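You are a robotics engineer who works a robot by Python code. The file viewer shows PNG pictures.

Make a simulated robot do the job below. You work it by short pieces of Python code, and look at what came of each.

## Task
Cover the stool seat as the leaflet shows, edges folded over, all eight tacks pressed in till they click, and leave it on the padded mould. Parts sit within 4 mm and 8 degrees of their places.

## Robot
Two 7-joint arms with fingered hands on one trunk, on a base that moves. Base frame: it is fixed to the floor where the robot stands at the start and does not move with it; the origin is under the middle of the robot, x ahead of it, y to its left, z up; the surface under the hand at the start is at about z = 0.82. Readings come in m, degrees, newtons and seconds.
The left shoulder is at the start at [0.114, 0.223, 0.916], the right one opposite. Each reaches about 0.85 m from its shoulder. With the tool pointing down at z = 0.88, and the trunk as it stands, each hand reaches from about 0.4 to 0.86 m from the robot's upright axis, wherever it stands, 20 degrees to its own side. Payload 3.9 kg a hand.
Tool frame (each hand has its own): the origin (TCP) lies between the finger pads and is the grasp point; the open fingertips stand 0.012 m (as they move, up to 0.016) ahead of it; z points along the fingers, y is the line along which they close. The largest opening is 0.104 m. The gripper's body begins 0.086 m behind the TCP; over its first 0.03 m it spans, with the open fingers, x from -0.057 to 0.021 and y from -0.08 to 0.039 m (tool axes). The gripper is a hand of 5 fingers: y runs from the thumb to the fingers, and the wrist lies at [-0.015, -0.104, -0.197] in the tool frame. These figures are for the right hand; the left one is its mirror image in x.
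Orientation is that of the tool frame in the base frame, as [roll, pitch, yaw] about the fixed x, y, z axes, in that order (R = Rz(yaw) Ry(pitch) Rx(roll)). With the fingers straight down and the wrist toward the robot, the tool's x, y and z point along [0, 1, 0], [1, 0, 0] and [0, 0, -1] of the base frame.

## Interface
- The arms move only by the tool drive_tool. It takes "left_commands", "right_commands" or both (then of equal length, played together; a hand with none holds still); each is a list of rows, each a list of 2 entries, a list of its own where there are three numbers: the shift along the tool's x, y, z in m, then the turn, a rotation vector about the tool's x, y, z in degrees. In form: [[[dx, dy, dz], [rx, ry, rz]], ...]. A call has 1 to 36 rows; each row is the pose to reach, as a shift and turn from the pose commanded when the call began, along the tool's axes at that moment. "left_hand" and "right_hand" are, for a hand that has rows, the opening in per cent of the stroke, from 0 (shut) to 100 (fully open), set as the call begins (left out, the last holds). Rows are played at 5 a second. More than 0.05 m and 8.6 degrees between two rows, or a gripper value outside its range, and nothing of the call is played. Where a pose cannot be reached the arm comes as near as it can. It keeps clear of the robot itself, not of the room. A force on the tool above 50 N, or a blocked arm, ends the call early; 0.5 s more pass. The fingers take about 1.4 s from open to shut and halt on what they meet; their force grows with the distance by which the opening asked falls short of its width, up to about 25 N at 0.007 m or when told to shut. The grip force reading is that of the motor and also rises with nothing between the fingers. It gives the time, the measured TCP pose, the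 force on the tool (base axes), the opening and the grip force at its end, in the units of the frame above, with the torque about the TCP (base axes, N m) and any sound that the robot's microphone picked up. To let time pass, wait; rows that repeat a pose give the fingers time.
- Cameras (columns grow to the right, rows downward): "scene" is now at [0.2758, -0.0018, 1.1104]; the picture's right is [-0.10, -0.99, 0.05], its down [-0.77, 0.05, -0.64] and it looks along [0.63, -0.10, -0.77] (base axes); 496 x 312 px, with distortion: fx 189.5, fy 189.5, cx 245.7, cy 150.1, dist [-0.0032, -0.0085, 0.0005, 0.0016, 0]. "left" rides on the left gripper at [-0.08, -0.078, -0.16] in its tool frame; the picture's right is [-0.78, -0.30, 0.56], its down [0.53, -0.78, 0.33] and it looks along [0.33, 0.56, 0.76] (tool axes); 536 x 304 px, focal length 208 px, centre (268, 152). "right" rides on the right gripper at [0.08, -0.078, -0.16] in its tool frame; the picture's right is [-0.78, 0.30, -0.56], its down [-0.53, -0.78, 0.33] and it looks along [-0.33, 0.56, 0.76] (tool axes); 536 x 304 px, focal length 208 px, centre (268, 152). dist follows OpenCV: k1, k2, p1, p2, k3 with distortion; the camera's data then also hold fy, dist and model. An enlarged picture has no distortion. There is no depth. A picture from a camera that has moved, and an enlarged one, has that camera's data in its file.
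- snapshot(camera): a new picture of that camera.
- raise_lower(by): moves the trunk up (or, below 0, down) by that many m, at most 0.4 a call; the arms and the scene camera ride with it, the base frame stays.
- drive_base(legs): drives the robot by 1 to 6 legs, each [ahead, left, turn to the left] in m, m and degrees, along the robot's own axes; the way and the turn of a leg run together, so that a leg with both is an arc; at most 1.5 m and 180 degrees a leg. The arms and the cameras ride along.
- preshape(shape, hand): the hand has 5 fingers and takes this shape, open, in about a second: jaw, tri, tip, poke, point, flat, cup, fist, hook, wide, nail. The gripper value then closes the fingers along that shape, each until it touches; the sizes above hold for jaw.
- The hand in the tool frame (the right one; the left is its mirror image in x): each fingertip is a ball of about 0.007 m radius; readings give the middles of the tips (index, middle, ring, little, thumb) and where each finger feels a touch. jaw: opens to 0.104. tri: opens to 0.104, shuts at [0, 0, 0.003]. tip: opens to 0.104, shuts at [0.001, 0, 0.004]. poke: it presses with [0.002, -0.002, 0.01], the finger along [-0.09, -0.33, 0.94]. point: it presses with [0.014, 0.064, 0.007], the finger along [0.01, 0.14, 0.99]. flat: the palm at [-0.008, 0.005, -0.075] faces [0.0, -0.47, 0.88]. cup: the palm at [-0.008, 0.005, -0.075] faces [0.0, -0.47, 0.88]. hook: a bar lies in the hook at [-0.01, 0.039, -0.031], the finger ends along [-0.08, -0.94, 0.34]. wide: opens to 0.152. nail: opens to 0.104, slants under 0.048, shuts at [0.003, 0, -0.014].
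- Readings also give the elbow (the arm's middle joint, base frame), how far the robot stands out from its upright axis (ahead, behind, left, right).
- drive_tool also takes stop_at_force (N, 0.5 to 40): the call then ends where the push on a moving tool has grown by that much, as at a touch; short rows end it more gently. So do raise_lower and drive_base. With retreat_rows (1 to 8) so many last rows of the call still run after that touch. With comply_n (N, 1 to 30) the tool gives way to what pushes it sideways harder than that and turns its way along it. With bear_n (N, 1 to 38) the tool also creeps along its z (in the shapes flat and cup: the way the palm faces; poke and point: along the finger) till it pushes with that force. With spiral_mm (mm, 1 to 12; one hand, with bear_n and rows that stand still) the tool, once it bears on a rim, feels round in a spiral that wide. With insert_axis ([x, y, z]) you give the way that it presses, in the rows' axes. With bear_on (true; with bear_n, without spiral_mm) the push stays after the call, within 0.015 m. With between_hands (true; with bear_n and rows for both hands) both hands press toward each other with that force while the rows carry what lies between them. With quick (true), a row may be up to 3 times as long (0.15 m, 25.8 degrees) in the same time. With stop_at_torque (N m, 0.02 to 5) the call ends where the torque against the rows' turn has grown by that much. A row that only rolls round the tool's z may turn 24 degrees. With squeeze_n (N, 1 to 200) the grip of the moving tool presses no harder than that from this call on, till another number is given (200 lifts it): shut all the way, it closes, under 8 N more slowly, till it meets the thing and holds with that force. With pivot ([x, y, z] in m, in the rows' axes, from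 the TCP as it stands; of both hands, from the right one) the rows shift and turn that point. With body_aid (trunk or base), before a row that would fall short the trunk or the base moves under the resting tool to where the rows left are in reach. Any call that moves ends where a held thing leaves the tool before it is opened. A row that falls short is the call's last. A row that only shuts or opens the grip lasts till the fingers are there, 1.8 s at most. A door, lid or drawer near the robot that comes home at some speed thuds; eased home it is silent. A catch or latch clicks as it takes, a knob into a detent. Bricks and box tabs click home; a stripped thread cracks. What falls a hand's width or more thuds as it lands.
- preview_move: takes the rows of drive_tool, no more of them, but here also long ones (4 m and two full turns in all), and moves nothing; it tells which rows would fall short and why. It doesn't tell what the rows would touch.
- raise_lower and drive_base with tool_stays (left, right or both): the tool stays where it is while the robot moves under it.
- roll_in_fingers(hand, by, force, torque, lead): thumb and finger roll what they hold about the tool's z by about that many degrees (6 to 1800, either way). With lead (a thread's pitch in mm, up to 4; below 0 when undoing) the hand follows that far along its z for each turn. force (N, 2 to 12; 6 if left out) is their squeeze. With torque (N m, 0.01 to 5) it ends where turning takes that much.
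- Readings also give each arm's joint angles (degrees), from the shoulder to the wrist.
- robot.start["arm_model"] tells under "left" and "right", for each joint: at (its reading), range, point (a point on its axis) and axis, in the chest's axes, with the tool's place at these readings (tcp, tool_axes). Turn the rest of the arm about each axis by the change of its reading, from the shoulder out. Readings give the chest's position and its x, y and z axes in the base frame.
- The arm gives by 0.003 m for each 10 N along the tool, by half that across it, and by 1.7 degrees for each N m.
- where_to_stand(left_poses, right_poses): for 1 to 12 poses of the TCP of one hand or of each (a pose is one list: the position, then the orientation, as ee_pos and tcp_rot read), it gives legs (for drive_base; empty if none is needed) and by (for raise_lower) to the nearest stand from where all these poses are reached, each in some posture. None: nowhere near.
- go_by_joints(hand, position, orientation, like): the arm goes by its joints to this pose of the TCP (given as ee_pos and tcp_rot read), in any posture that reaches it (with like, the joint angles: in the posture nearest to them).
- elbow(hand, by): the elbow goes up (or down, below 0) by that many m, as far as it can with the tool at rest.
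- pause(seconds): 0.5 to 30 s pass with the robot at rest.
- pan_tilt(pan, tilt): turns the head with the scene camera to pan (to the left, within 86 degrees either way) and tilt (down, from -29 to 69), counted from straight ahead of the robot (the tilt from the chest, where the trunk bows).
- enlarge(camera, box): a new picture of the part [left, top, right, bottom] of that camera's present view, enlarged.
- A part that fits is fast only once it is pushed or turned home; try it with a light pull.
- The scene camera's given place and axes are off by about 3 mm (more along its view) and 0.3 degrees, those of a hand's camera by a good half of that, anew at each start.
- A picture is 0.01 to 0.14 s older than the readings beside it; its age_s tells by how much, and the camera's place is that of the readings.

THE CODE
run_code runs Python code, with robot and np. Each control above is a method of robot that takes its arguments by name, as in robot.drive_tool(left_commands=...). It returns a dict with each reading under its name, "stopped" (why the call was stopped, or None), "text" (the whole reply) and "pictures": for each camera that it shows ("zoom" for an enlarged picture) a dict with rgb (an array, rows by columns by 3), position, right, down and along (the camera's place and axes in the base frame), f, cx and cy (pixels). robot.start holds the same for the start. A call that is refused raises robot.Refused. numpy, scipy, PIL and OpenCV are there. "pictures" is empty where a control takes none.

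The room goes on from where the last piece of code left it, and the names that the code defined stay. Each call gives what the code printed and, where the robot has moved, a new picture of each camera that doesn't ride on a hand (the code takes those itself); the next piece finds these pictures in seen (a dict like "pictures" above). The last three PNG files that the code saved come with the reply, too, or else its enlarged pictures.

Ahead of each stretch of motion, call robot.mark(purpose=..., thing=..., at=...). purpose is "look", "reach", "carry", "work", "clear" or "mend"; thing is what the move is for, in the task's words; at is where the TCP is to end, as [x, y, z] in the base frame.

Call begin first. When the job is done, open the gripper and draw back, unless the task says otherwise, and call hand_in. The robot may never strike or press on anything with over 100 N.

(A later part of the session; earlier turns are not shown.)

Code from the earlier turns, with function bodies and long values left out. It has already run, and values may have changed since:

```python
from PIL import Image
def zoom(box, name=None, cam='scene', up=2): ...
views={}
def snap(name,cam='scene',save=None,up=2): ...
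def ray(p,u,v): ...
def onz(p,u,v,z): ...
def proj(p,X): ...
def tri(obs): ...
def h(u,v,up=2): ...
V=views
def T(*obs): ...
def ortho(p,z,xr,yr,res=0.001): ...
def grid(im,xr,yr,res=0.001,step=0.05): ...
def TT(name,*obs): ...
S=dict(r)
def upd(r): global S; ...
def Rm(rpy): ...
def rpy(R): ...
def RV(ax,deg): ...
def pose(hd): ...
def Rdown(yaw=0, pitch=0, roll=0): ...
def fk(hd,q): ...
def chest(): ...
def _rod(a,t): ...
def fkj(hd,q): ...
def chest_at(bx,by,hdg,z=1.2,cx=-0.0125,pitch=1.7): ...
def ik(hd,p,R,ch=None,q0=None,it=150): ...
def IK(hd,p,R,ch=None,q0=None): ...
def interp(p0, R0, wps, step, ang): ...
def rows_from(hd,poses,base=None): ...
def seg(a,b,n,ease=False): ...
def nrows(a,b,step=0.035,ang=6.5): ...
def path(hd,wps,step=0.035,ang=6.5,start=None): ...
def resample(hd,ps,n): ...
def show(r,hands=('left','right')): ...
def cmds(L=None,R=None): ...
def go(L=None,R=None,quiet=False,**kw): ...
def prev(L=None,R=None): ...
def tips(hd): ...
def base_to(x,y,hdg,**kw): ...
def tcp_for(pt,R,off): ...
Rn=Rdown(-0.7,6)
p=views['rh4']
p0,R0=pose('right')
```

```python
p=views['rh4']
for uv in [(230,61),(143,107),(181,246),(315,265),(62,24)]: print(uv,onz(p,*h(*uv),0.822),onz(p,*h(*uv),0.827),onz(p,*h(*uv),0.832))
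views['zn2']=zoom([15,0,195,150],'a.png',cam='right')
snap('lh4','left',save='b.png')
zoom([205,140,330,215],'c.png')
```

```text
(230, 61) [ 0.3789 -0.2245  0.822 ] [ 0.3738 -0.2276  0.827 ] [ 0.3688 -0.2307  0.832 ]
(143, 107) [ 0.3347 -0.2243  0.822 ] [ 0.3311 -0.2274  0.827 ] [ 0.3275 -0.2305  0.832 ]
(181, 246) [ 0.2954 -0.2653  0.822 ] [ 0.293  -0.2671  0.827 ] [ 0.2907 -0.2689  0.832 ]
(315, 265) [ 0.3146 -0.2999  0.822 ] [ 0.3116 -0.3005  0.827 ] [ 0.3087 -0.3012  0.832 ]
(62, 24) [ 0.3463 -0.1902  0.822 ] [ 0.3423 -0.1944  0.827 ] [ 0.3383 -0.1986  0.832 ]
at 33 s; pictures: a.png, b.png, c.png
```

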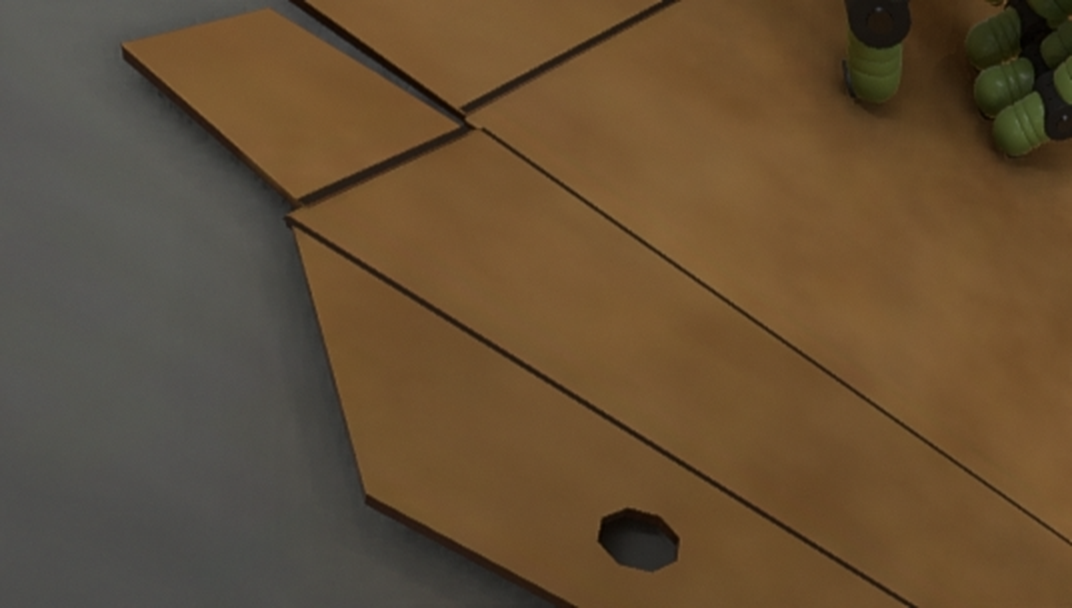

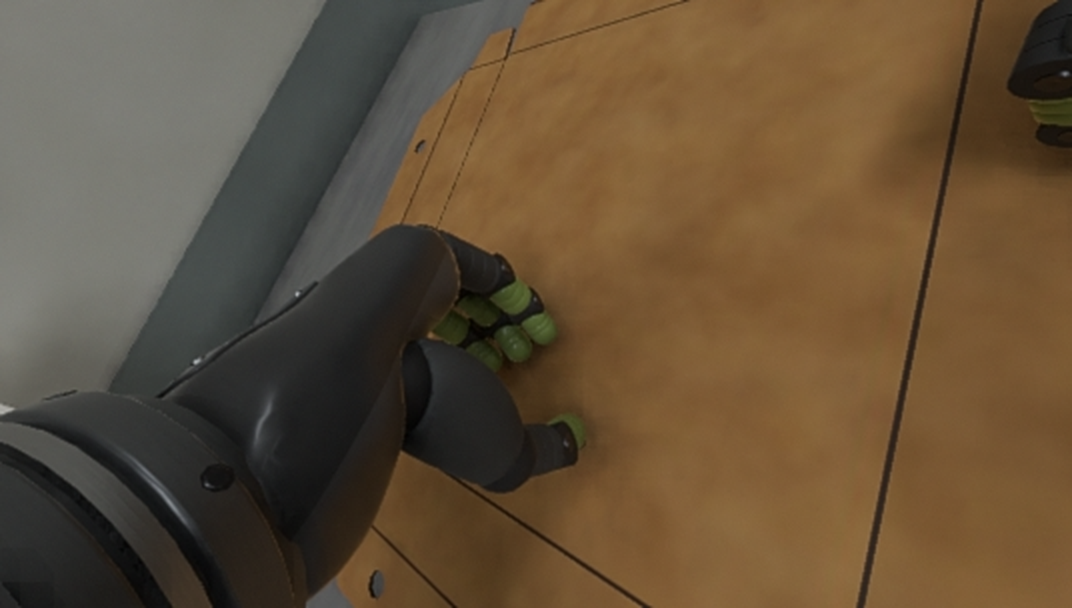

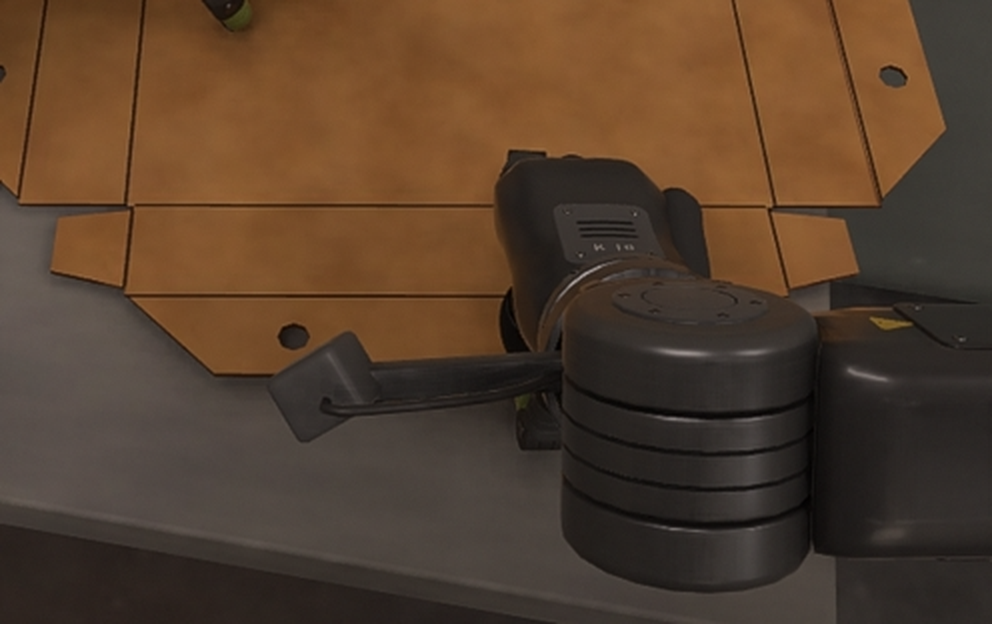

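```python
NT=np.array([-0.0024,-0.0227,-0.0072])
p0,R0=pose('right');n0=p0+R0@NT;print(n0)
hx,hz=0.3785,0.8215
th0=np.degrees(np.arctan2(n0[2]-hz,hx-n0[0]));r0=np.hypot(n0[2]-hz,hx-n0[0]);print(th0,r0)
ps=[]
for th in np.linspace(th0,60,10)[1:]:
    rr=r0+0.0005*min(1,(th-th0)/20)
    ps.append((tcp_for([hx-rr*np.cos(np.radians(th)),n0[1],hz+rr*np.sin(np.radians(th))],R0,NT),R0))
r=go(R=ps)
snap('rh4','right',save='a.png');zoom([205,140,330,215],'c.png')
```

```text
[ 0.2937 -0.4041  0.8315]
6.713875168925872 0.08543028809164907
t 35.4 stopped: None
  right [0.3618, -0.4031, 0.8926] [174.0, 0.0, 89.4] F [0.2, 0.4, 0.5] T [-0.02, -0.01, -0.02] w 0.0412 g 0.0 q [61, 36, -83, 125, 20, -91, 85]
   | left_still pressing with: 7
   | left_touch: [[-0.0101, 0.0264, 0.0118], -, -, -, [-0.0043, -0.0295, 0.0126]]
   | right joints allow a turn about the tool's z of: [80.0, -250.0]
at 35 s; pictures: scene, a.png, c.png
```

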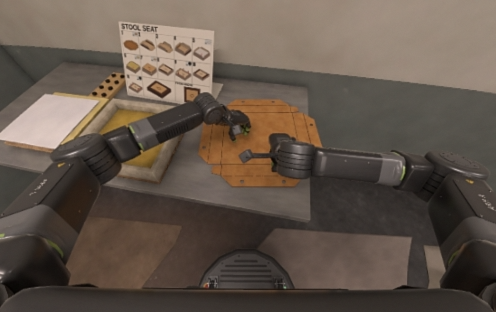

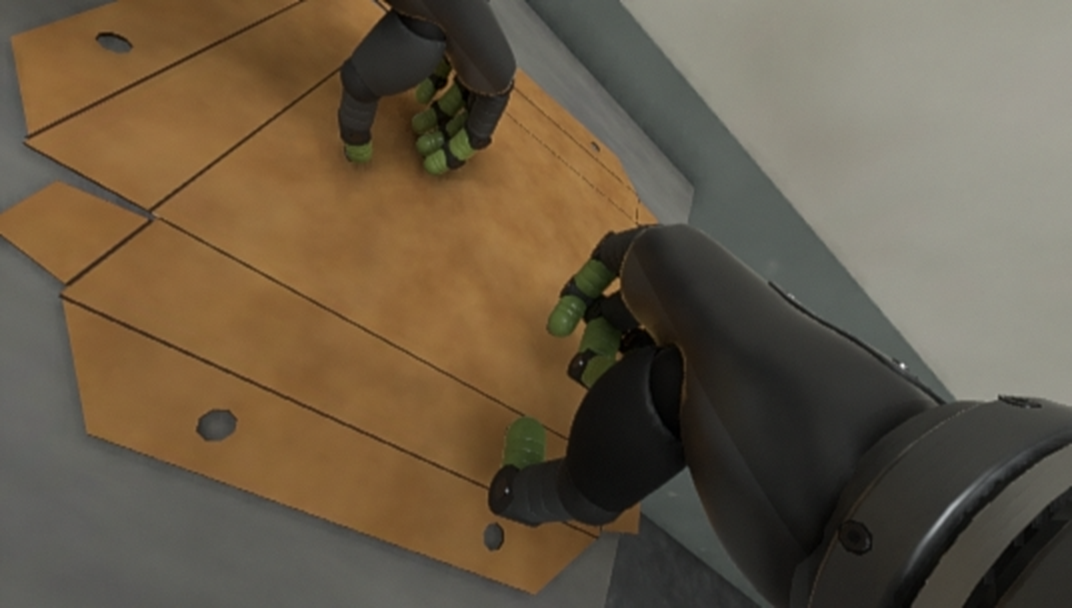

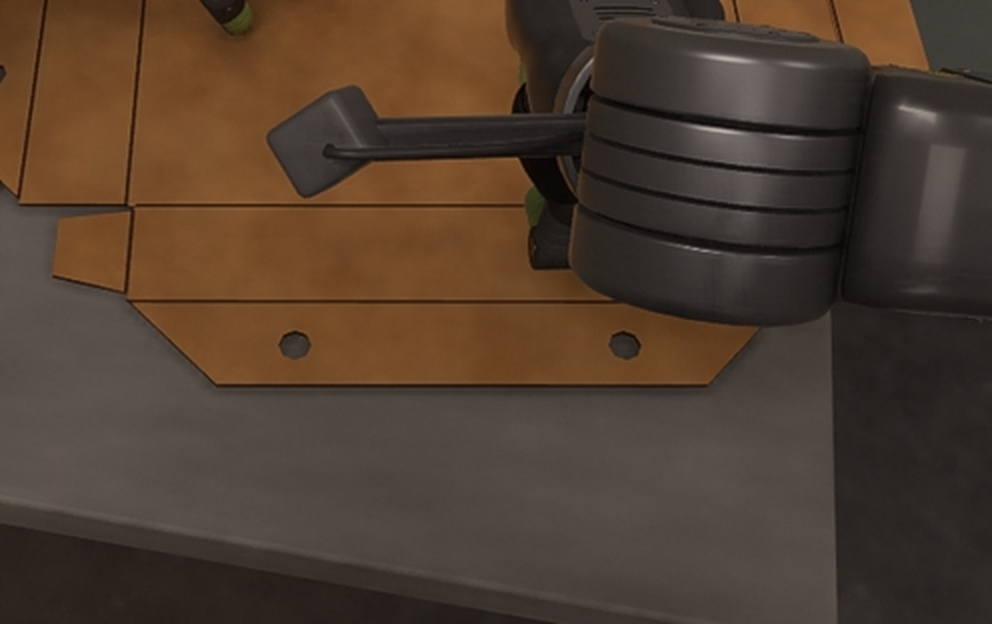

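```python
p=views['rh4']
pz=zoom([205,140,330,215])
V['pz']=pz
for nm,a,b in [('NL',(154,214),(130,207)),('crease',(61,296),(127,300)),('flapL',(87,433),(218,384)),('flapR',(535,592),(708,384)),('holeL',(217,424),(294,344)),('holeR',(494,536),(624,344))]:
    print(nm,T(('rh4',*a,2),('pz',*b,2)),onz(p,*h(*a),0.822),onz(pz,*h(*b),0.822))
```

```text
NL (array([ 0.3715, -0.2313,  0.8382]), [0.0008, 0.0008]) [ 0.3789 -0.2247  0.822 ] [ 0.3825 -0.2286  0.822 ]
crease (array([ 0.3255, -0.234 ,  0.8379]), [0.0009, 0.0009]) [ 0.3292 -0.2282  0.822 ] [ 0.3349 -0.2311  0.822 ]
flapL (array([ 0.2879, -0.273 ,  0.8389]), [0.0009, 0.0009]) [ 0.29   -0.2682  0.822 ] [ 0.2955 -0.2725  0.822 ]
flapR (array([ 0.2937, -0.4762,  0.825 ]), [0.002, 0.002]) [ 0.2926 -0.4766  0.822 ] [ 0.297  -0.4785  0.822 ]
holeL (array([ 0.305 , -0.3035,  0.8409]), [0.001, 0.001]) [ 0.3088 -0.3009  0.822 ] [ 0.3143 -0.3041  0.822 ]
holeR (array([ 0.3106, -0.4424,  0.8272]), [0.0024, 0.0024]) [ 0.3099 -0.4433  0.822 ] [ 0.3153 -0.4452  0.822 ]
at 35 s; pictures: 077_zoom.png
```

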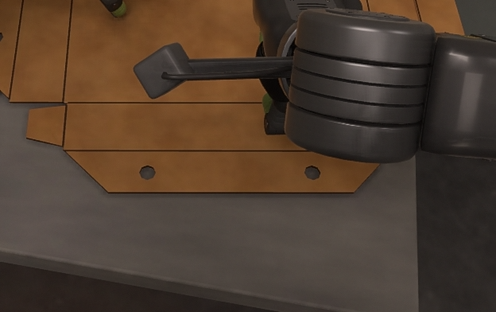

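```python
robot.mark(purpose="mend", thing="cover, near side slipped off the nail", at=[0.31,-0.39,0.817])
Rn=Rdown(0.7,3)
NT=np.array([-0.002,-0.0235,-0.0068])
r=go(R=path('right',[(tcp_for([0.286,-0.39,0.85],Rn,NT),Rn),(tcp_for([0.283,-0.39,0.825],Rn,NT),Rn,3)],step=0.025))
p0,R0=pose('right')
r=go(R=path('right',[(p0+[0,0,-0.009],Rn,5)]),stop_at_force=2)
p0,R0=pose('right');print(p0+R0@NT)
r=go(R=path('right',[(p0+[0.2935-(p0+R0@NT)[0],0,0],R0,7)]),bear_n=3)
p0,R0=pose('right');print(p0+R0@NT,tips('right')[[0,4]])
snap('rh4','right',save='a.png');views['zn1']=zoom([220,180,310,260],'b.png',cam='right')
p=views['zn1']
for uv in [(100,52),(460,242),(640,335)]: print(onz(p,*h(*uv),0.821))
```

```text
t 37.1 stopped: None
  right [0.3063, -0.3867, 0.8202] [177.0, 0.1, 90.6] F [0.4, 0.4, -0.2] T [0.02, 0.02, 0.05] w 0.0412 g 0.1 q [52, 34, -90, 124, 10, -90, 90]
   | left_still pressing with: 7
   | left_touch: [[-0.0099, 0.0261, 0.012], -, -, -, [-0.0039, -0.0302, 0.0116]]
   | right joints allow a turn about the tool's z of: [80.0, -80.0]
t 38.6 stopped: stopped in row 5 (right hand): the force on the tool changed by as much as was asked; the commanded pose now lies on the row's line, as far along as the tool got
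  right [0.3052, -0.3876, 0.8148] [177.0, 0.1, 90.6] F [-0.9, 0.3, 0.4] T [0.0, 0.0, 0.02] w 0.0413 g 0.1 q [53, 34, -91, 124, 10, -89, 91]
   | left_still pressing with: 7
   | left_touch: [[-0.0103, 0.0257, 0.012], -, -, -, [-0.0042, -0.0301, 0.0121]]
   | right_touch: [[0.0044, 0.0236, -0.006], -, -, -, -]
   | right joints allow a turn about the tool's z of: [80.0, -80.0]
   | stopped in row 5 (right hand): the force on the tool changed by as much as was asked; the commanded pose now lies on the row's line, as far along as the tool got
[ 0.2814 -0.3898  0.8204]
t 40.5 stopped: None
  right [0.3161, -0.3876, 0.8161] [176.9, 0.0, 90.8] F [-4.3, -0.4, 3.8] T [0.03, -0.06, 0.0] w 0.0415 g 0.1 q [53, 34, -90, 122, 11, -88, 90]
   | left_still pressing with: 7
   | left_touch: [-, [0.0075, 0.0238, 0.0126], -, -, [-0.004, -0.0292, 0.0121]]
   | right_touch: [[0.0045, 0.025, -0.0066], -, -, -, [-0.0015, -0.0237, -0.007]]
   | right joints allow a turn about the tool's z of: [80.0, -80.0]
[ 0.2923 -0.3899  0.8216] [[ 0.3431 -0.3859  0.8322]
 [ 0.2865 -0.3866  0.8287]]
[ 0.2904 -0.3372  0.821 ]
[ 0.2918 -0.3818  0.821 ]
[ 0.2928 -0.4074  0.821 ]
at 41 s; pictures: scene, a.png, b.png
```

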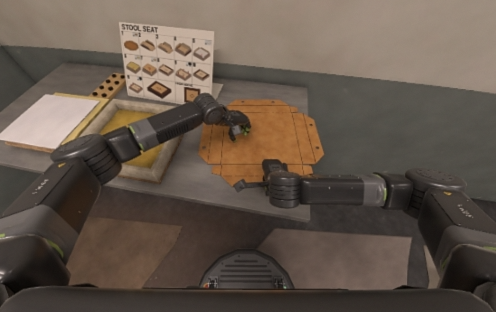

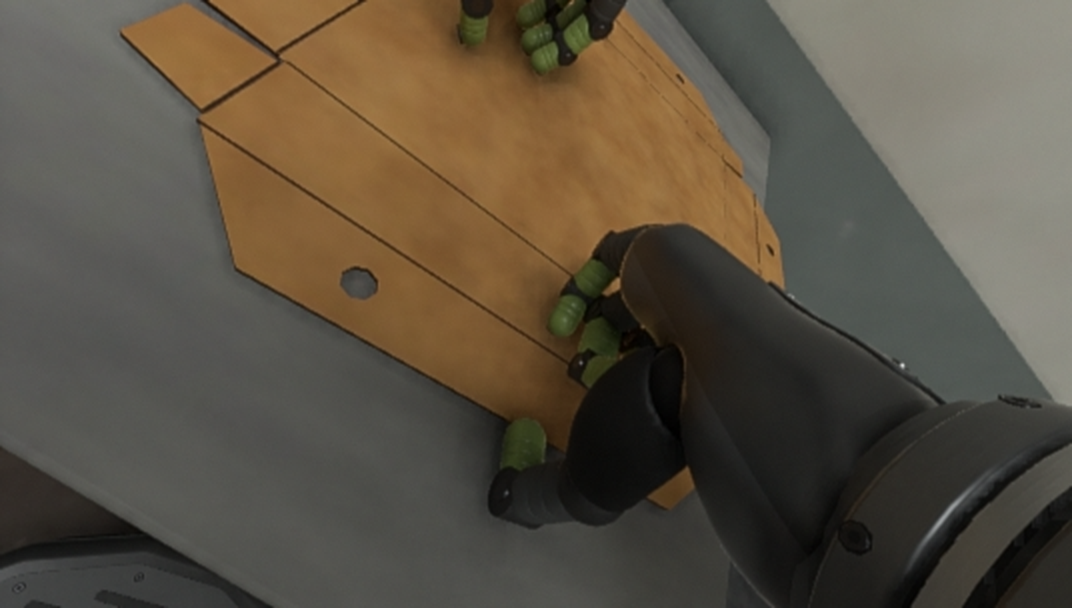

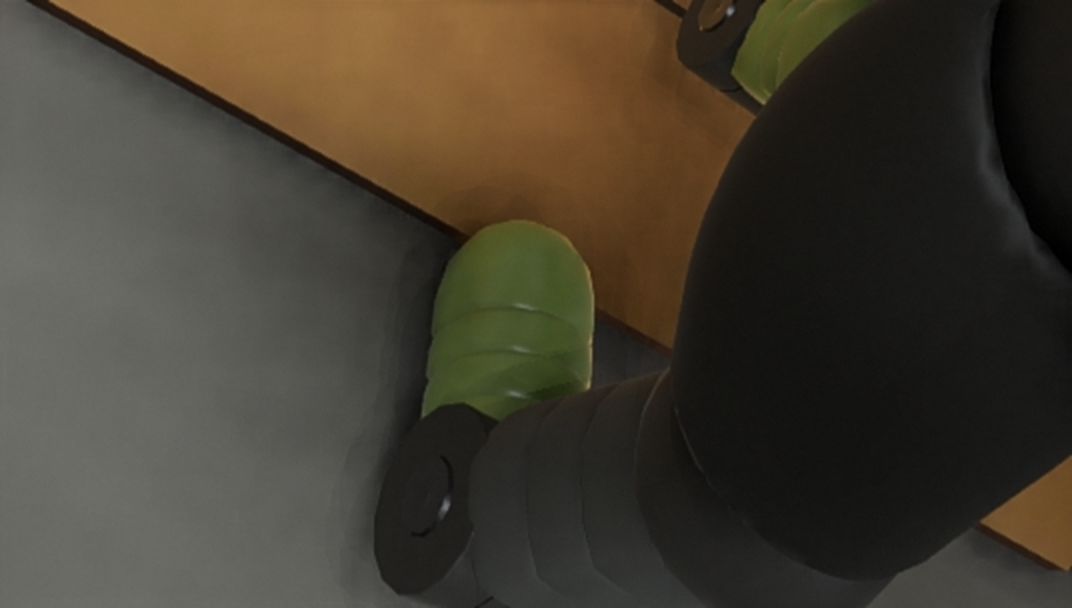

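```python
robot.mark(purpose="work", thing="cover, fold the near side up", at=[0.345,-0.39,0.883])
p0,R0=pose('right');n0=p0+R0@NT
hx,hz=n0[0]+0.0885,0.8215
ps=[]
for th in np.linspace(0,45,13)[1:]:
    rr=0.0885-0.0035*min(1,th/45)
    Rt=Rdown(0.7,3+th*0.25)
    ps.append((tcp_for([hx-rr*np.cos(np.radians(th)),n0[1],hz+rr*np.sin(np.radians(th))],Rt,NT),Rt))
prev(R=ps)
r=go(R=ps)
snap('rh4','right',save='a.png');zoom([205,140,330,215],'c.png')
```

```text
every row is in reach
right fingertips at the last pose, as now bent (base frame): [[0.37, -0.386, 0.9], [0.331, -0.397, 0.924], [0.326, -0.413, 0.931], [0.324, -0.424, 0.936], [0.315, -0.387, 0.886]]
t 43.4 stopped: None
  right [0.3463, -0.3874, 0.8791] [165.7, -0.1, 90.6] F [-0.1, 0.1, -0.6] T [0.02, -0.02, 0.0] w 0.0414 g 0.0 q [57, 34, -89, 128, 5, -93, 89]
   | left_still pressing with: 7
   | left_touch: [[-0.0105, 0.026, 0.0124], -, -, -, [-0.003, -0.0287, 0.0125]]
   | right joints allow a turn about the tool's z of: [30.0, -80.0]
at 43 s; pictures: scene, a.png, c.png
```

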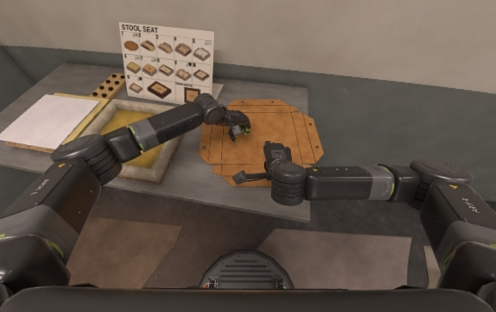

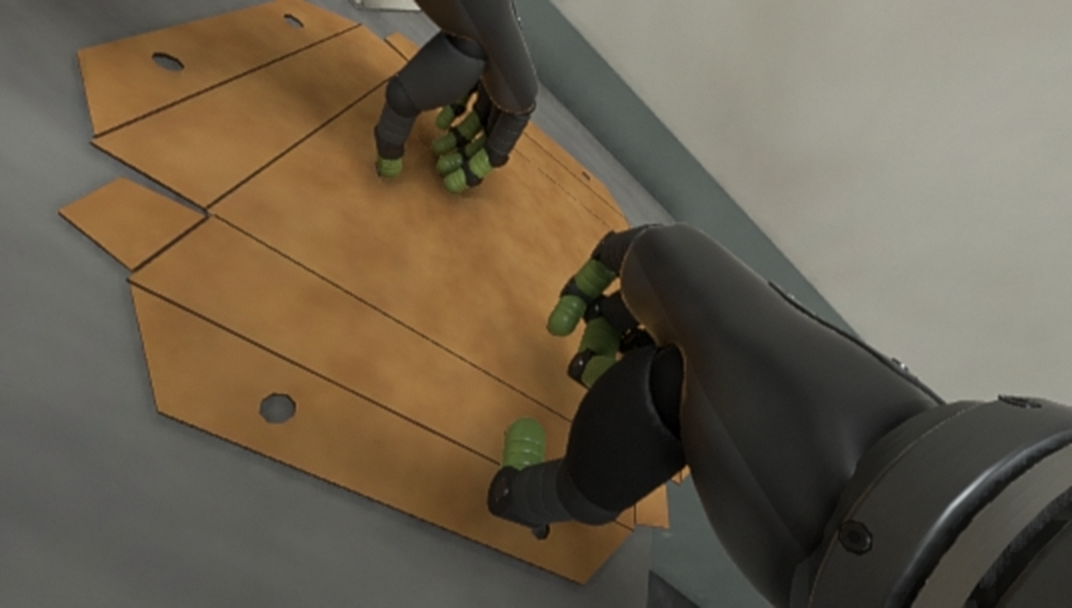

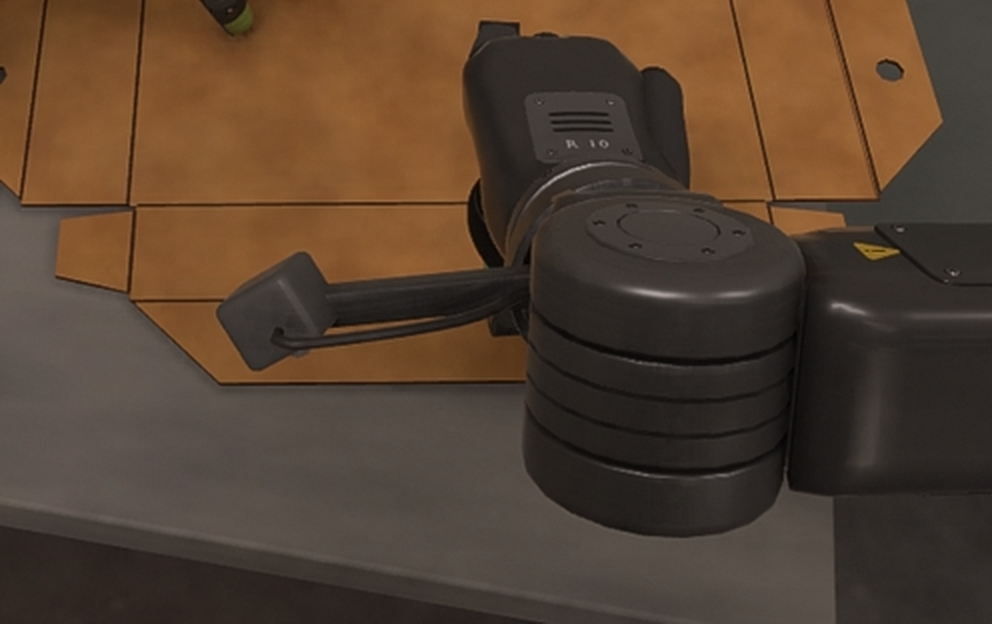

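```python
for bx,by,hd_ in [(0.03,-0.47,0),(0.03,-0.55,0),(0.0,-0.5,10),(0.04,-0.40,0)]:
    ch=chest_at(bx,by,hd_);print(bx,by,hd_)
    for nm,hd,p_,R_ in [('scoop','right',[0.505,-0.567,0.843],Rdown(90,55)),('scoop pre','right',[0.505,-0.61,0.835],Rdown(90,55)),('scoop45','right',[0.505,-0.567,0.843],Rdown(90,40)),('hang','right',[0.5,-0.2,1.33],Rdown(90,20)),
       ('hold','left',[0.5,-0.29,0.84],Rdown(-45))]:
        print('  ',nm,IK(hd,p_,R_,ch))
```

```text
0.03 -0.47 0
   scoop err 0.000 m 25 q[28, 17, -13, 54, 113, -90, -98] el[0.22, -0.78, 0.93] wr[0.52, -0.79, 0.87]
   scoop pre err 0.000 m 19 q[30, 20, -12, 47, 115, -96, -102] el[0.23, -0.8, 0.94] wr[0.52, -0.83, 0.86]
   scoop45 err 0.000 m 34 q[28, 24, -22, 67, 107, -81, -88] el[0.22, -0.81, 0.94] wr[0.52, -0.77, 0.93]
   hang err 0.061 m  0 q[115, -23, -49, 12, 107, -77, -42] el[0.31, -0.55, 1.34] wr[0.53, -0.4, 1.49]
   hold err 0.000 m 40 q[43, 50, -61, 104, 62, -52, 1] el[0.21, -0.0, 1.05] wr[0.44, -0.21, 1.04]
0.03 -0.55 0
   scoop err 0.000 m 32 q[27, 11, -16, 57, 109, -83, -97] el[0.22, -0.82, 0.92] wr[0.52, -0.79, 0.87]
   scoop pre err 0.000 m 28 q[27, 14, -14, 54, 111, -87, -99] el[0.22, -0.84, 0.93] wr[0.52, -0.83, 0.86]
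   scoop45 err 0.000 m 40 q[29, 17, -26, 69, 103, -74, -84] el[0.23, -0.85, 0.93] wr[0.52, -0.77, 0.93]
   hang err 0.235 m  0 q[117, -23, -41, 2, 100, -72, -44] el[0.3, -0.63, 1.36] wr[0.55, -0.52, 1.49]
   hold err 0.000 m 44 q[39, 59, -56, 100, 74, -49, -14] el[0.18, -0.05, 1.07] wr[0.44, -0.21, 1.04]
0.0 -0.5 10
   scoop err 0.000 m 27 q[22, 20, -3, 58, 112, -88, -97] el[0.22, -0.79, 0.92] wr[0.52, -0.79, 0.87]
   scoop pre err 0.000 m 22 q[23, 23, -2, 53, 114, -93, -100] el[0.23, -0.81, 0.93] wr[0.52, -0.83, 0.86]
   scoop45 err 0.000 m 36 q[22, 27, -13, 70, 105, -79, -86] el[0.22, -0.83, 0.94] wr[0.52, -0.77, 0.93]
   hang err 0.010 m  3 q[111, -20, -42, 15, 94, -76, -39] el[0.31, -0.54, 1.33] wr[0.51, -0.37, 1.47]
   hold err 0.000 m 58 q[50, 35, -62, 86, 70, -55, -16] el[0.17, -0.06, 1.04] wr[0.44, -0.21, 1.04]
0.04 -0.4 0
   scoop err 0.000 m 18 q[28, 24, -12, 50, 117, -97, -101] el[0.23, -0.75, 0.95] wr[0.52, -0.79, 0.87]
   scoop pre err 0.000 m 12 q[32, 26, -12, 40, 118, -103, -106] el[0.24, -0.76, 0.96] wr[0.52, -0.83, 0.86]
   scoop45 err 0.000 m 28 q[27, 30, -19, 64, 112, -87, -92] el[0.22, -0.78, 0.96] wr[0.52, -0.77, 0.93]
   hang err 0.000 m 16 q[105, -7, -55, 48, 108, -76, -27] el[0.37, -0.56, 1.3] wr[0.52, -0.37, 1.48]
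   hold err 0.000 m 38 q[45, 42, -65, 106, 52, -56, 13] el[0.25, 0.04, 1.04] wr[0.44, -0.21, 1.04]
at 43 s; pictures: none, as the robot has not moved
```

```python
robot.mark(purpose="reach", thing="cover, overhanging right flap", at=[0.508,-0.567,0.843])
r=upd(robot.preshape(shape='jaw',hand='right'))
Rs=Rdown(91,48)
R=path('right',[([0.42,-0.49,0.92],Rs)])
prev(R=R)
r=go(R=R,right_hand=65)
r=base_to(0.02,-0.48,0,tool_stays='left')
show(r);print(r['right_fingertips'])
snap('rh5','right',save='a.png')
```

```text
every row is in reach
right fingertips at the last pose, as now bent (base frame): [[0.414, -0.449, 0.962], [0.431, -0.45, 0.959], [0.448, -0.451, 0.961], [0.463, -0.468, 0.966], [0.421, -0.528, 0.875]]
t 47.8 stopped: None
  right [0.421, -0.4894, 0.9219] [131.9, 0.2, -178.8] F [-0.2, 0.3, 0.5] T [-0.01, 0.0, -0.01] w 0.0677 g 0.0 q [64, 48, -86, 64, -7, 73, 67]
   | left_still pressing with: 7
   | left_touch: [-, -, -, -, [-0.0037, -0.0299, 0.0121]]
   | right joints allow a turn about the tool's z of: [110.0, -270.0]
base [0.0206, -0.4831, 0.2] None
t 51.9 stopped: None
  left [0.4974, -0.2929, 0.8351] [179.9, -0.3, 44.7] F [-1.2, 0.9, 6.5] T [0.1, 0.19, 0.03] w 0.0382 g 0.0 q [58, 53, -76, 100, 67, -44, 2]
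  right [0.5009, -0.6486, 0.9218] [131.9, 0.3, -179.2] F [-0.5, 0.2, -0.2] T [-0.05, -0.01, 0.0] w 0.0677 g 0.0 q [64, 47, -86, 62, -8, 74, 68]
   | left_still pressing with: 7
   | left_touch: [-, -, -, -, [-0.0051, -0.0299, 0.0119]]
[[0.0063, 0.041, 0.0046], [-0.011, 0.0404, 0.0042], [-0.0268, 0.0409, 0.0003], [-0.0422, 0.0417, -0.0127], [-0.0003, -0.0419, 0.0026]]
at 52 s; pictures: scene, a.png
```

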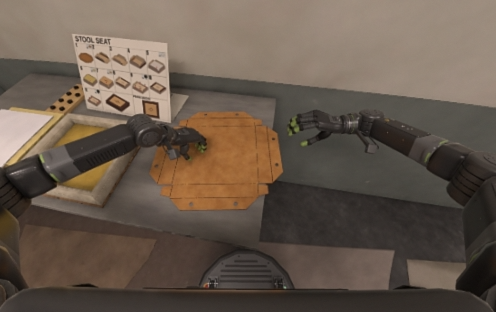

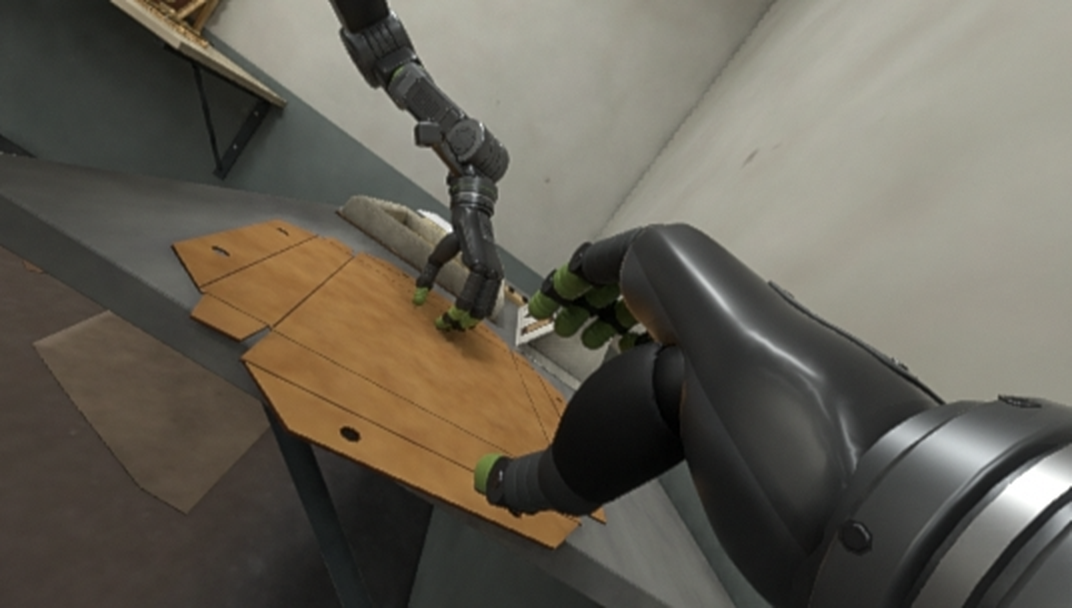

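```python
V['pz']=zoom([145,105,315,215],'a.png')
p=V['rh5']
for nm,uv in [('NR',(272,329)),('Rw_n',(241,361)),('Rf_n',(291,432)),('Rf_f',(555,547)),('hRn',(350,433))]:
    print(nm,onz(p,*h(*uv),0.822))
Image.fromarray(grid(ortho(V['pz'],0.822,(0.2,0.8),(-0.7,-0.1),0.00075),(0.2,0.8),(-0.7,-0.1),0.00075)).save('b.png')
Image.fromarray(grid(ortho(V['rh5'],0.822,(0.2,0.8),(-0.7,-0.1),0.00075),(0.2,0.8),(-0.7,-0.1),0.00075)).save('c.png')
```

```text
NR [ 0.3838 -0.5158  0.822 ]
Rw_n [ 0.3867 -0.5681  0.822 ]
Rf_n [ 0.4302 -0.6066  0.822 ]
Rf_f [ 0.6115 -0.6011  0.822 ]
hRn [ 0.4583 -0.5852  0.822 ]
at 52 s; pictures: a.png, b.png, c.png
```

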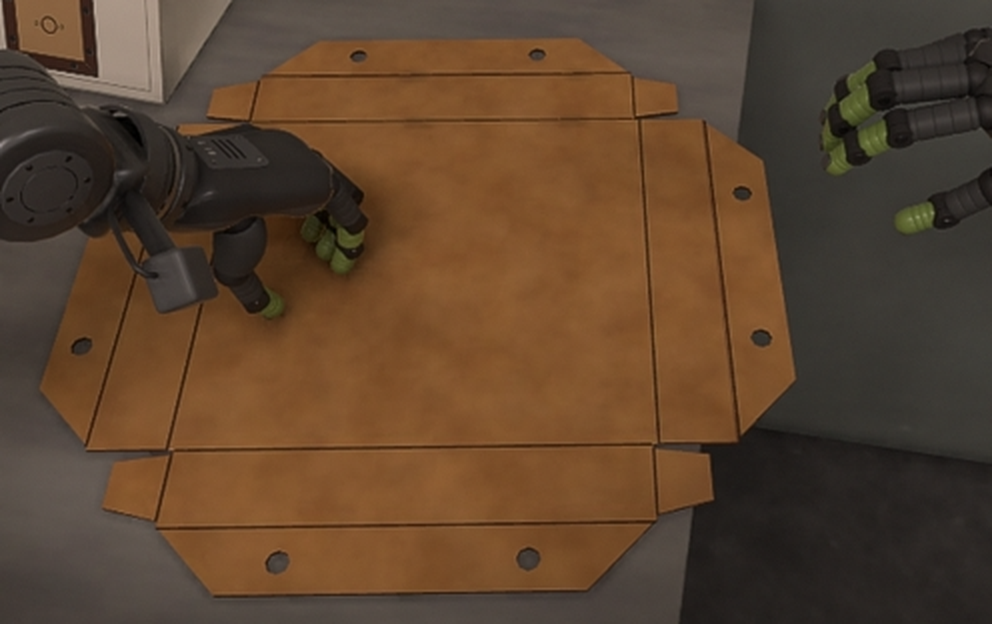

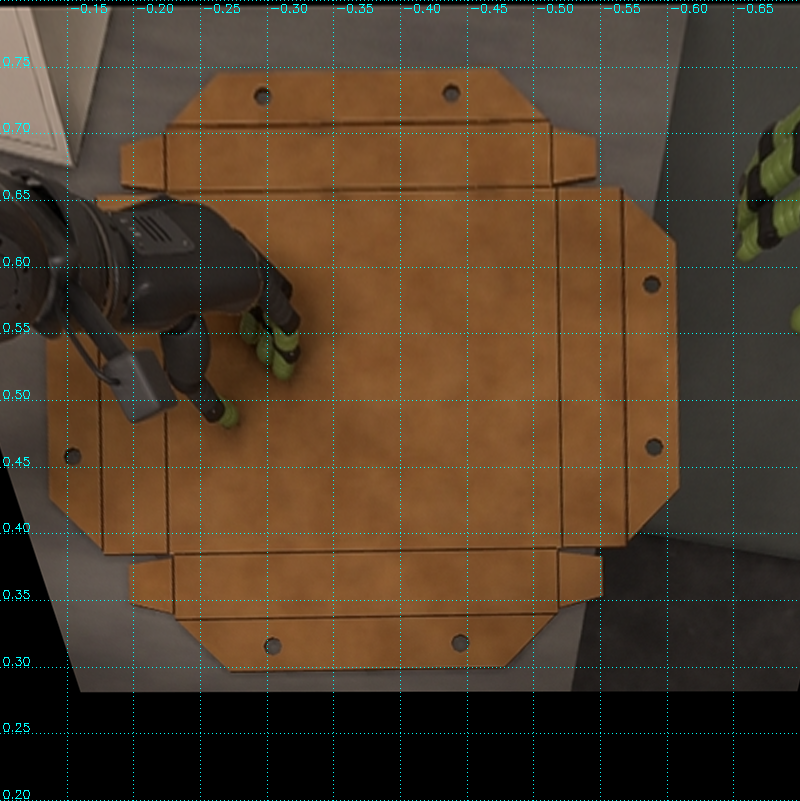

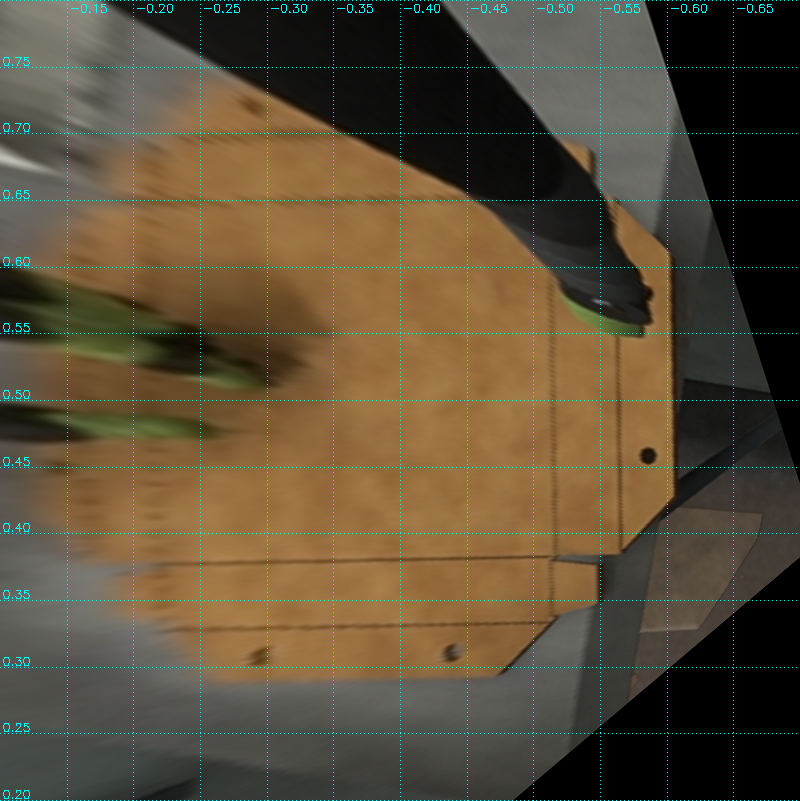

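```python
TJ=np.array(S['right_fingertips'][4])
Rs=Rdown(91,48)
hy,hz=-0.516,0.8215
def thumb_at(th,rad=0.072,off=0.008):
    a=np.radians(th);return np.array([0.516,hy-rad*np.cos(a)-off*np.sin(a),hz+rad*np.sin(a)-off*np.cos(a)])
R=path('right',[(tcp_for([0.516,-0.635,0.803],Rs,TJ),Rs),(tcp_for([0.516,-0.592,0.802],Rs,TJ),Rs,3)]+[(tcp_for(thumb_at(t),Rs,TJ),Rs,1) for t in (0,10,20,30,40,48,52,52,52,52,52)],step=0.03)
prev(R=R)
r=go(R=R)
snap('rh5','right',save='a.png');zoom([215,105,325,195],'b.png')
```

```text
every row is in reach
right fingertips at the last pose, as now bent (base frame): [[0.513, -0.51, 0.933], [0.53, -0.51, 0.933], [0.546, -0.512, 0.936], [0.561, -0.52, 0.945], [0.52, -0.566, 0.872]]
t 56.7 stopped: None
  right [0.5188, -0.5405, 0.9061] [131.9, -0.2, -179.2] F [-0.4, -0.4, -0.3] T [0.0, 0.02, -0.01] w 0.0685 g 0.1 q [63, 35, -86, 62, -9, 63, 69]
   | left_mean force: [-1.41, -0.45, 6.83]
   | left_still pressing with: 7
   | left_touch: [-, -, -, -, [-0.0032, -0.0297, 0.0122]]
   | right_mean force: [0.16, -0.63, -0.57]
   | right_touch: [-, -, -, -, [-0.0008, -0.0351, 0.005]]
   | right joints allow a turn about the tool's z of: [260.0, -360.0]
at 57 s; pictures: scene, a.png, b.png
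```

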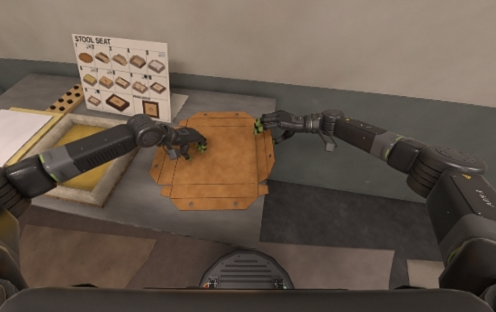

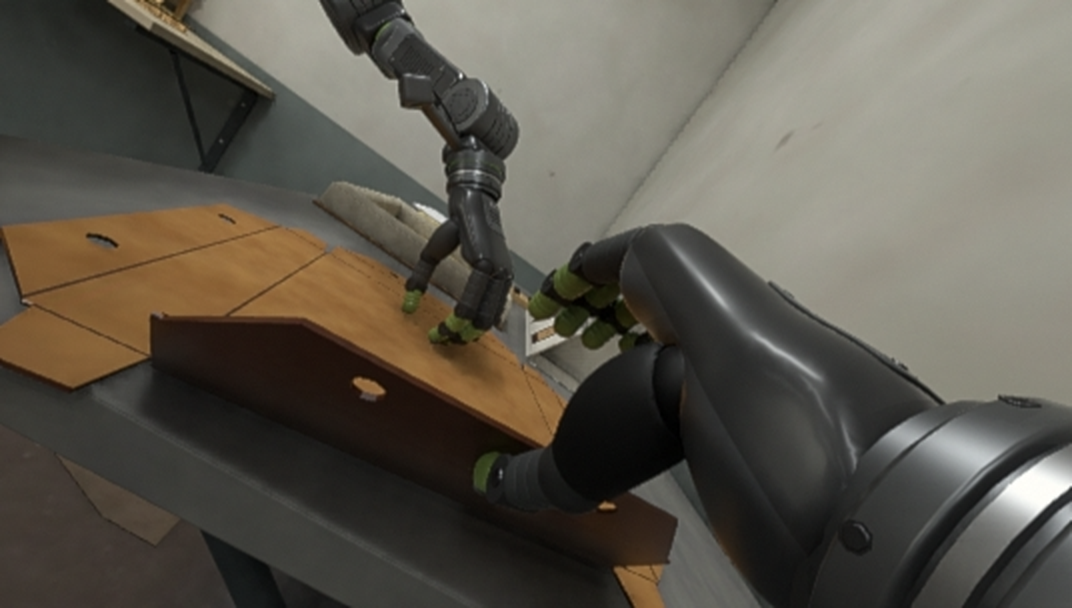

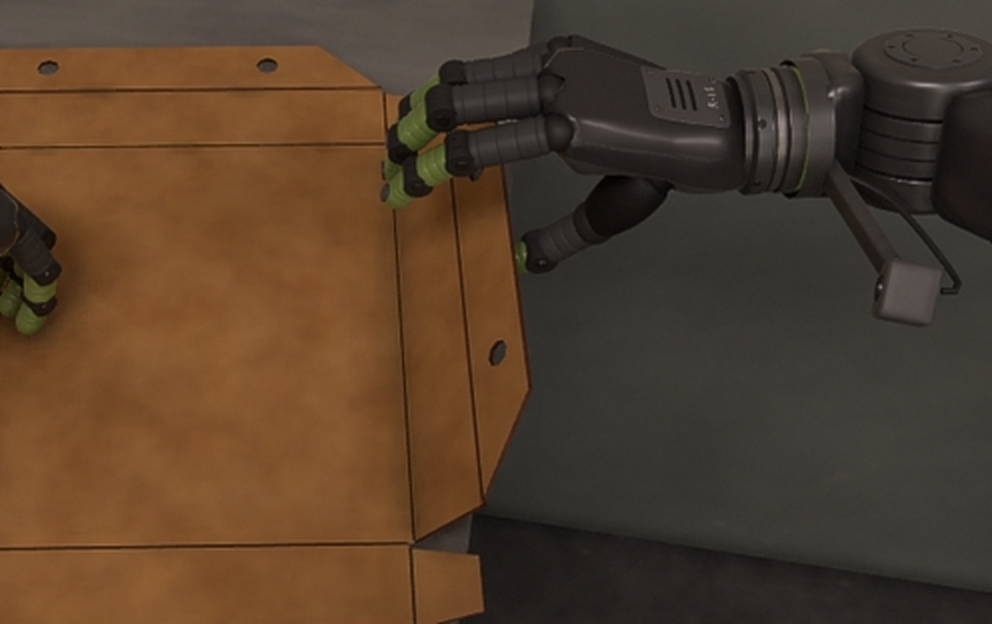

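```python
p=V['rh5']
def wall_angle(p,uv,rad,xguess,hy=-0.516):
    o,d=ray(p,*h(*uv))
    ts=np.linspace(0.05,0.5,2000);X=o+ts[:,None]*d
    rr=np.hypot(X[:,1]-hy,X[:,2]-0.8215);i=np.argmin(np.abs(rr-rad)+ 0.2*np.abs(X[:,0]-xguess))
    return X[i],np.degrees(np.arctan2(X[i,2]-0.8215,hy-X[i,1]))
print(wall_angle(p,(303,320),0.0895,0.43),wall_angle(p,(155,316),0.05,0.387))
robot.mark(purpose="look", thing="cover, whether the crease holds", at=[0.518,-0.56,0.87])
r=go(R=path('right',[(tcp_for(thumb_at(t),Rs,TJ),Rs,1) for t in (44,35,26,20,20,20,20)]))
snap('rh5','right',save='a.png');zoom([215,105,325,195],'b.png')
```

```text
(array([ 0.4281, -0.5704,  0.8925]), np.float64(52.574909952874876)) (array([ 0.3862, -0.5492,  0.8589]), np.float64(48.39534018244023))
t 58.3 stopped: None
  right [0.5153, -0.5607, 0.8704] [132.0, 0.3, -178.8] F [0.6, -0.3, 0.1] T [-0.02, -0.01, 0.03] w 0.0681 g 0.1 q [60, 34, -85, 55, -10, 68, 65]
   | left_mean force: [-0.76, -0.8, 6.64]
   | left_still pressing with: 7
   | left_touch: [-, -, -, -, [-0.0045, -0.0301, 0.012]]
   | right_mean force: [0.08, 0.05, 0.2]
   | right joints allow a turn about the tool's z of: [270.0, -360.0]
at 58 s; pictures: scene, a.png, b.png
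```

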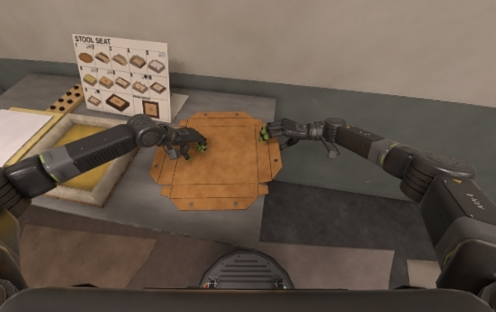

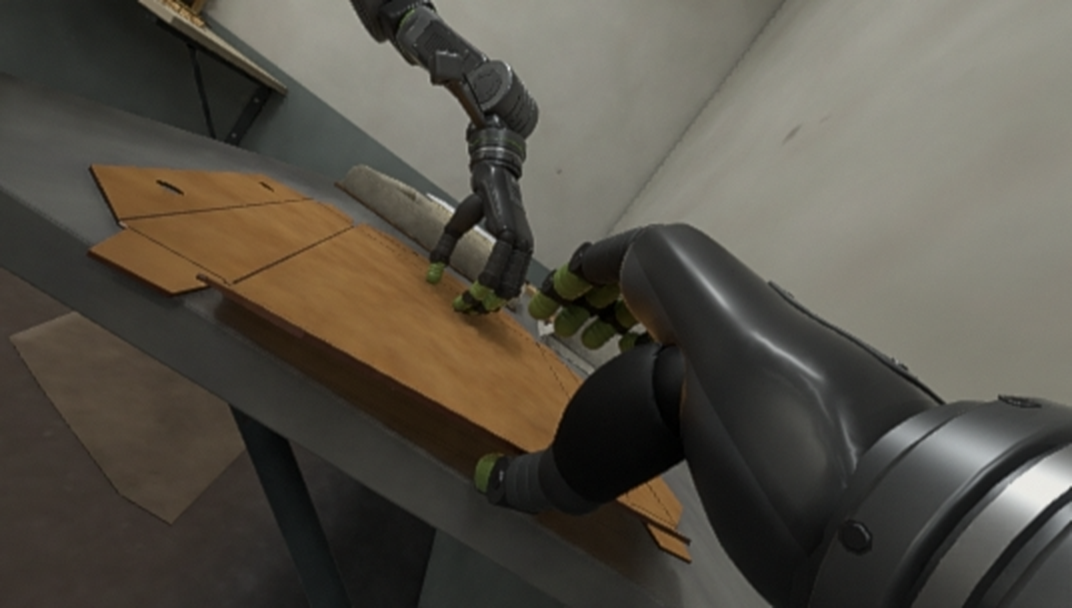

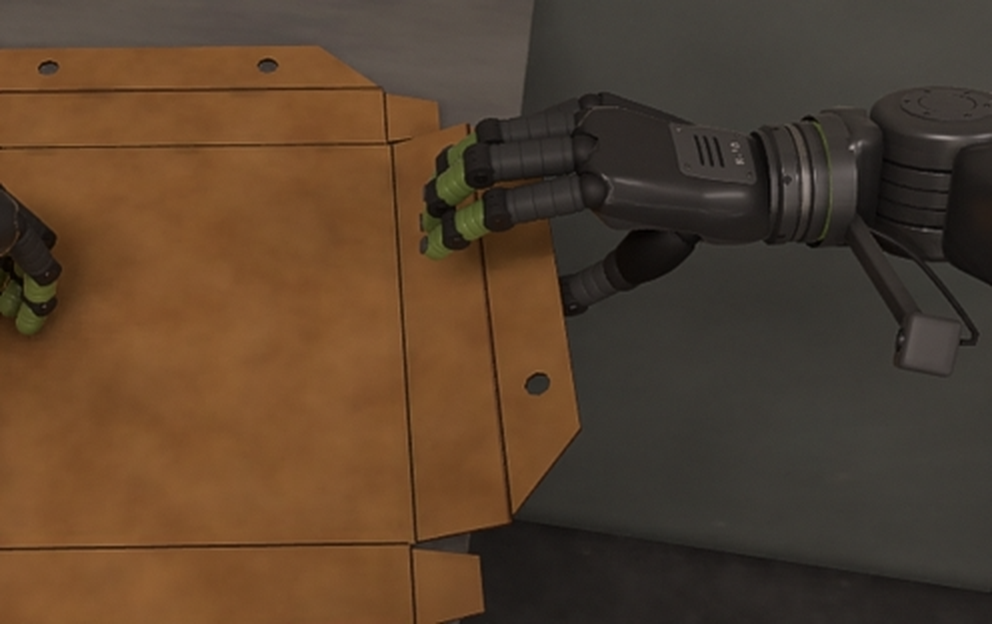

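```python
p=V['rh5']
print(wall_angle(p,(303,335),0.0895,0.43),wall_angle(p,(199,276),0.05,0.387))
zoom([85,120,285,270],'a.png',cam='right')
```

```text
(array([ 0.4285, -0.5984,  0.8563]), np.float64(22.882208916000664)) (array([ 0.3853, -0.5626,  0.84  ]), np.float64(21.64829400334223))
at 58 s; pictures: a.png
```

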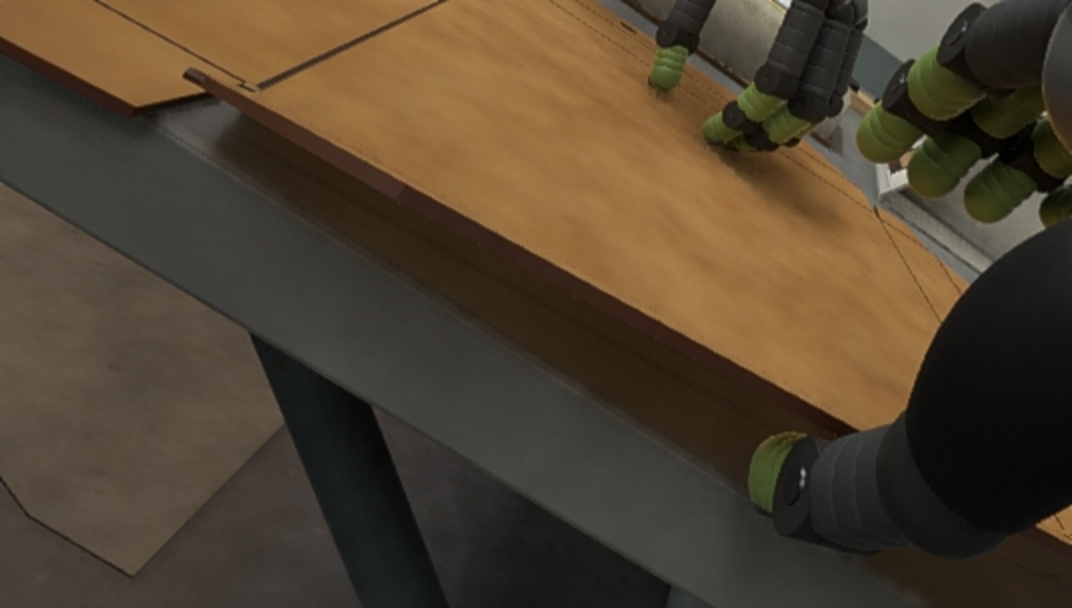

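```python
r=go(R=path('right',[(tcp_for(thumb_at(t),Rs,TJ),Rs,1) for t in (14,8,8)]))
snap('rh5','right',save='a.png');zoom([215,105,325,195],'b.png')
```

```text
t 59.1 stopped: None
  right [0.5164, -0.5615, 0.8564] [132.0, -0.2, -179.0] F [-0.1, 0.1, -0.4] T [-0.01, -0.01, 0.0] w 0.0681 g 0.0 q [59, 33, -85, 52, -10, 69, 64]
   | left_still pressing with: 7
   | left_touch: [-, -, -, -, [-0.0039, -0.0302, 0.0121]]
   | right joints allow a turn about the tool's z of: [270.0, -360.0]
at 59 s; pictures: scene, a.png, b.png
```

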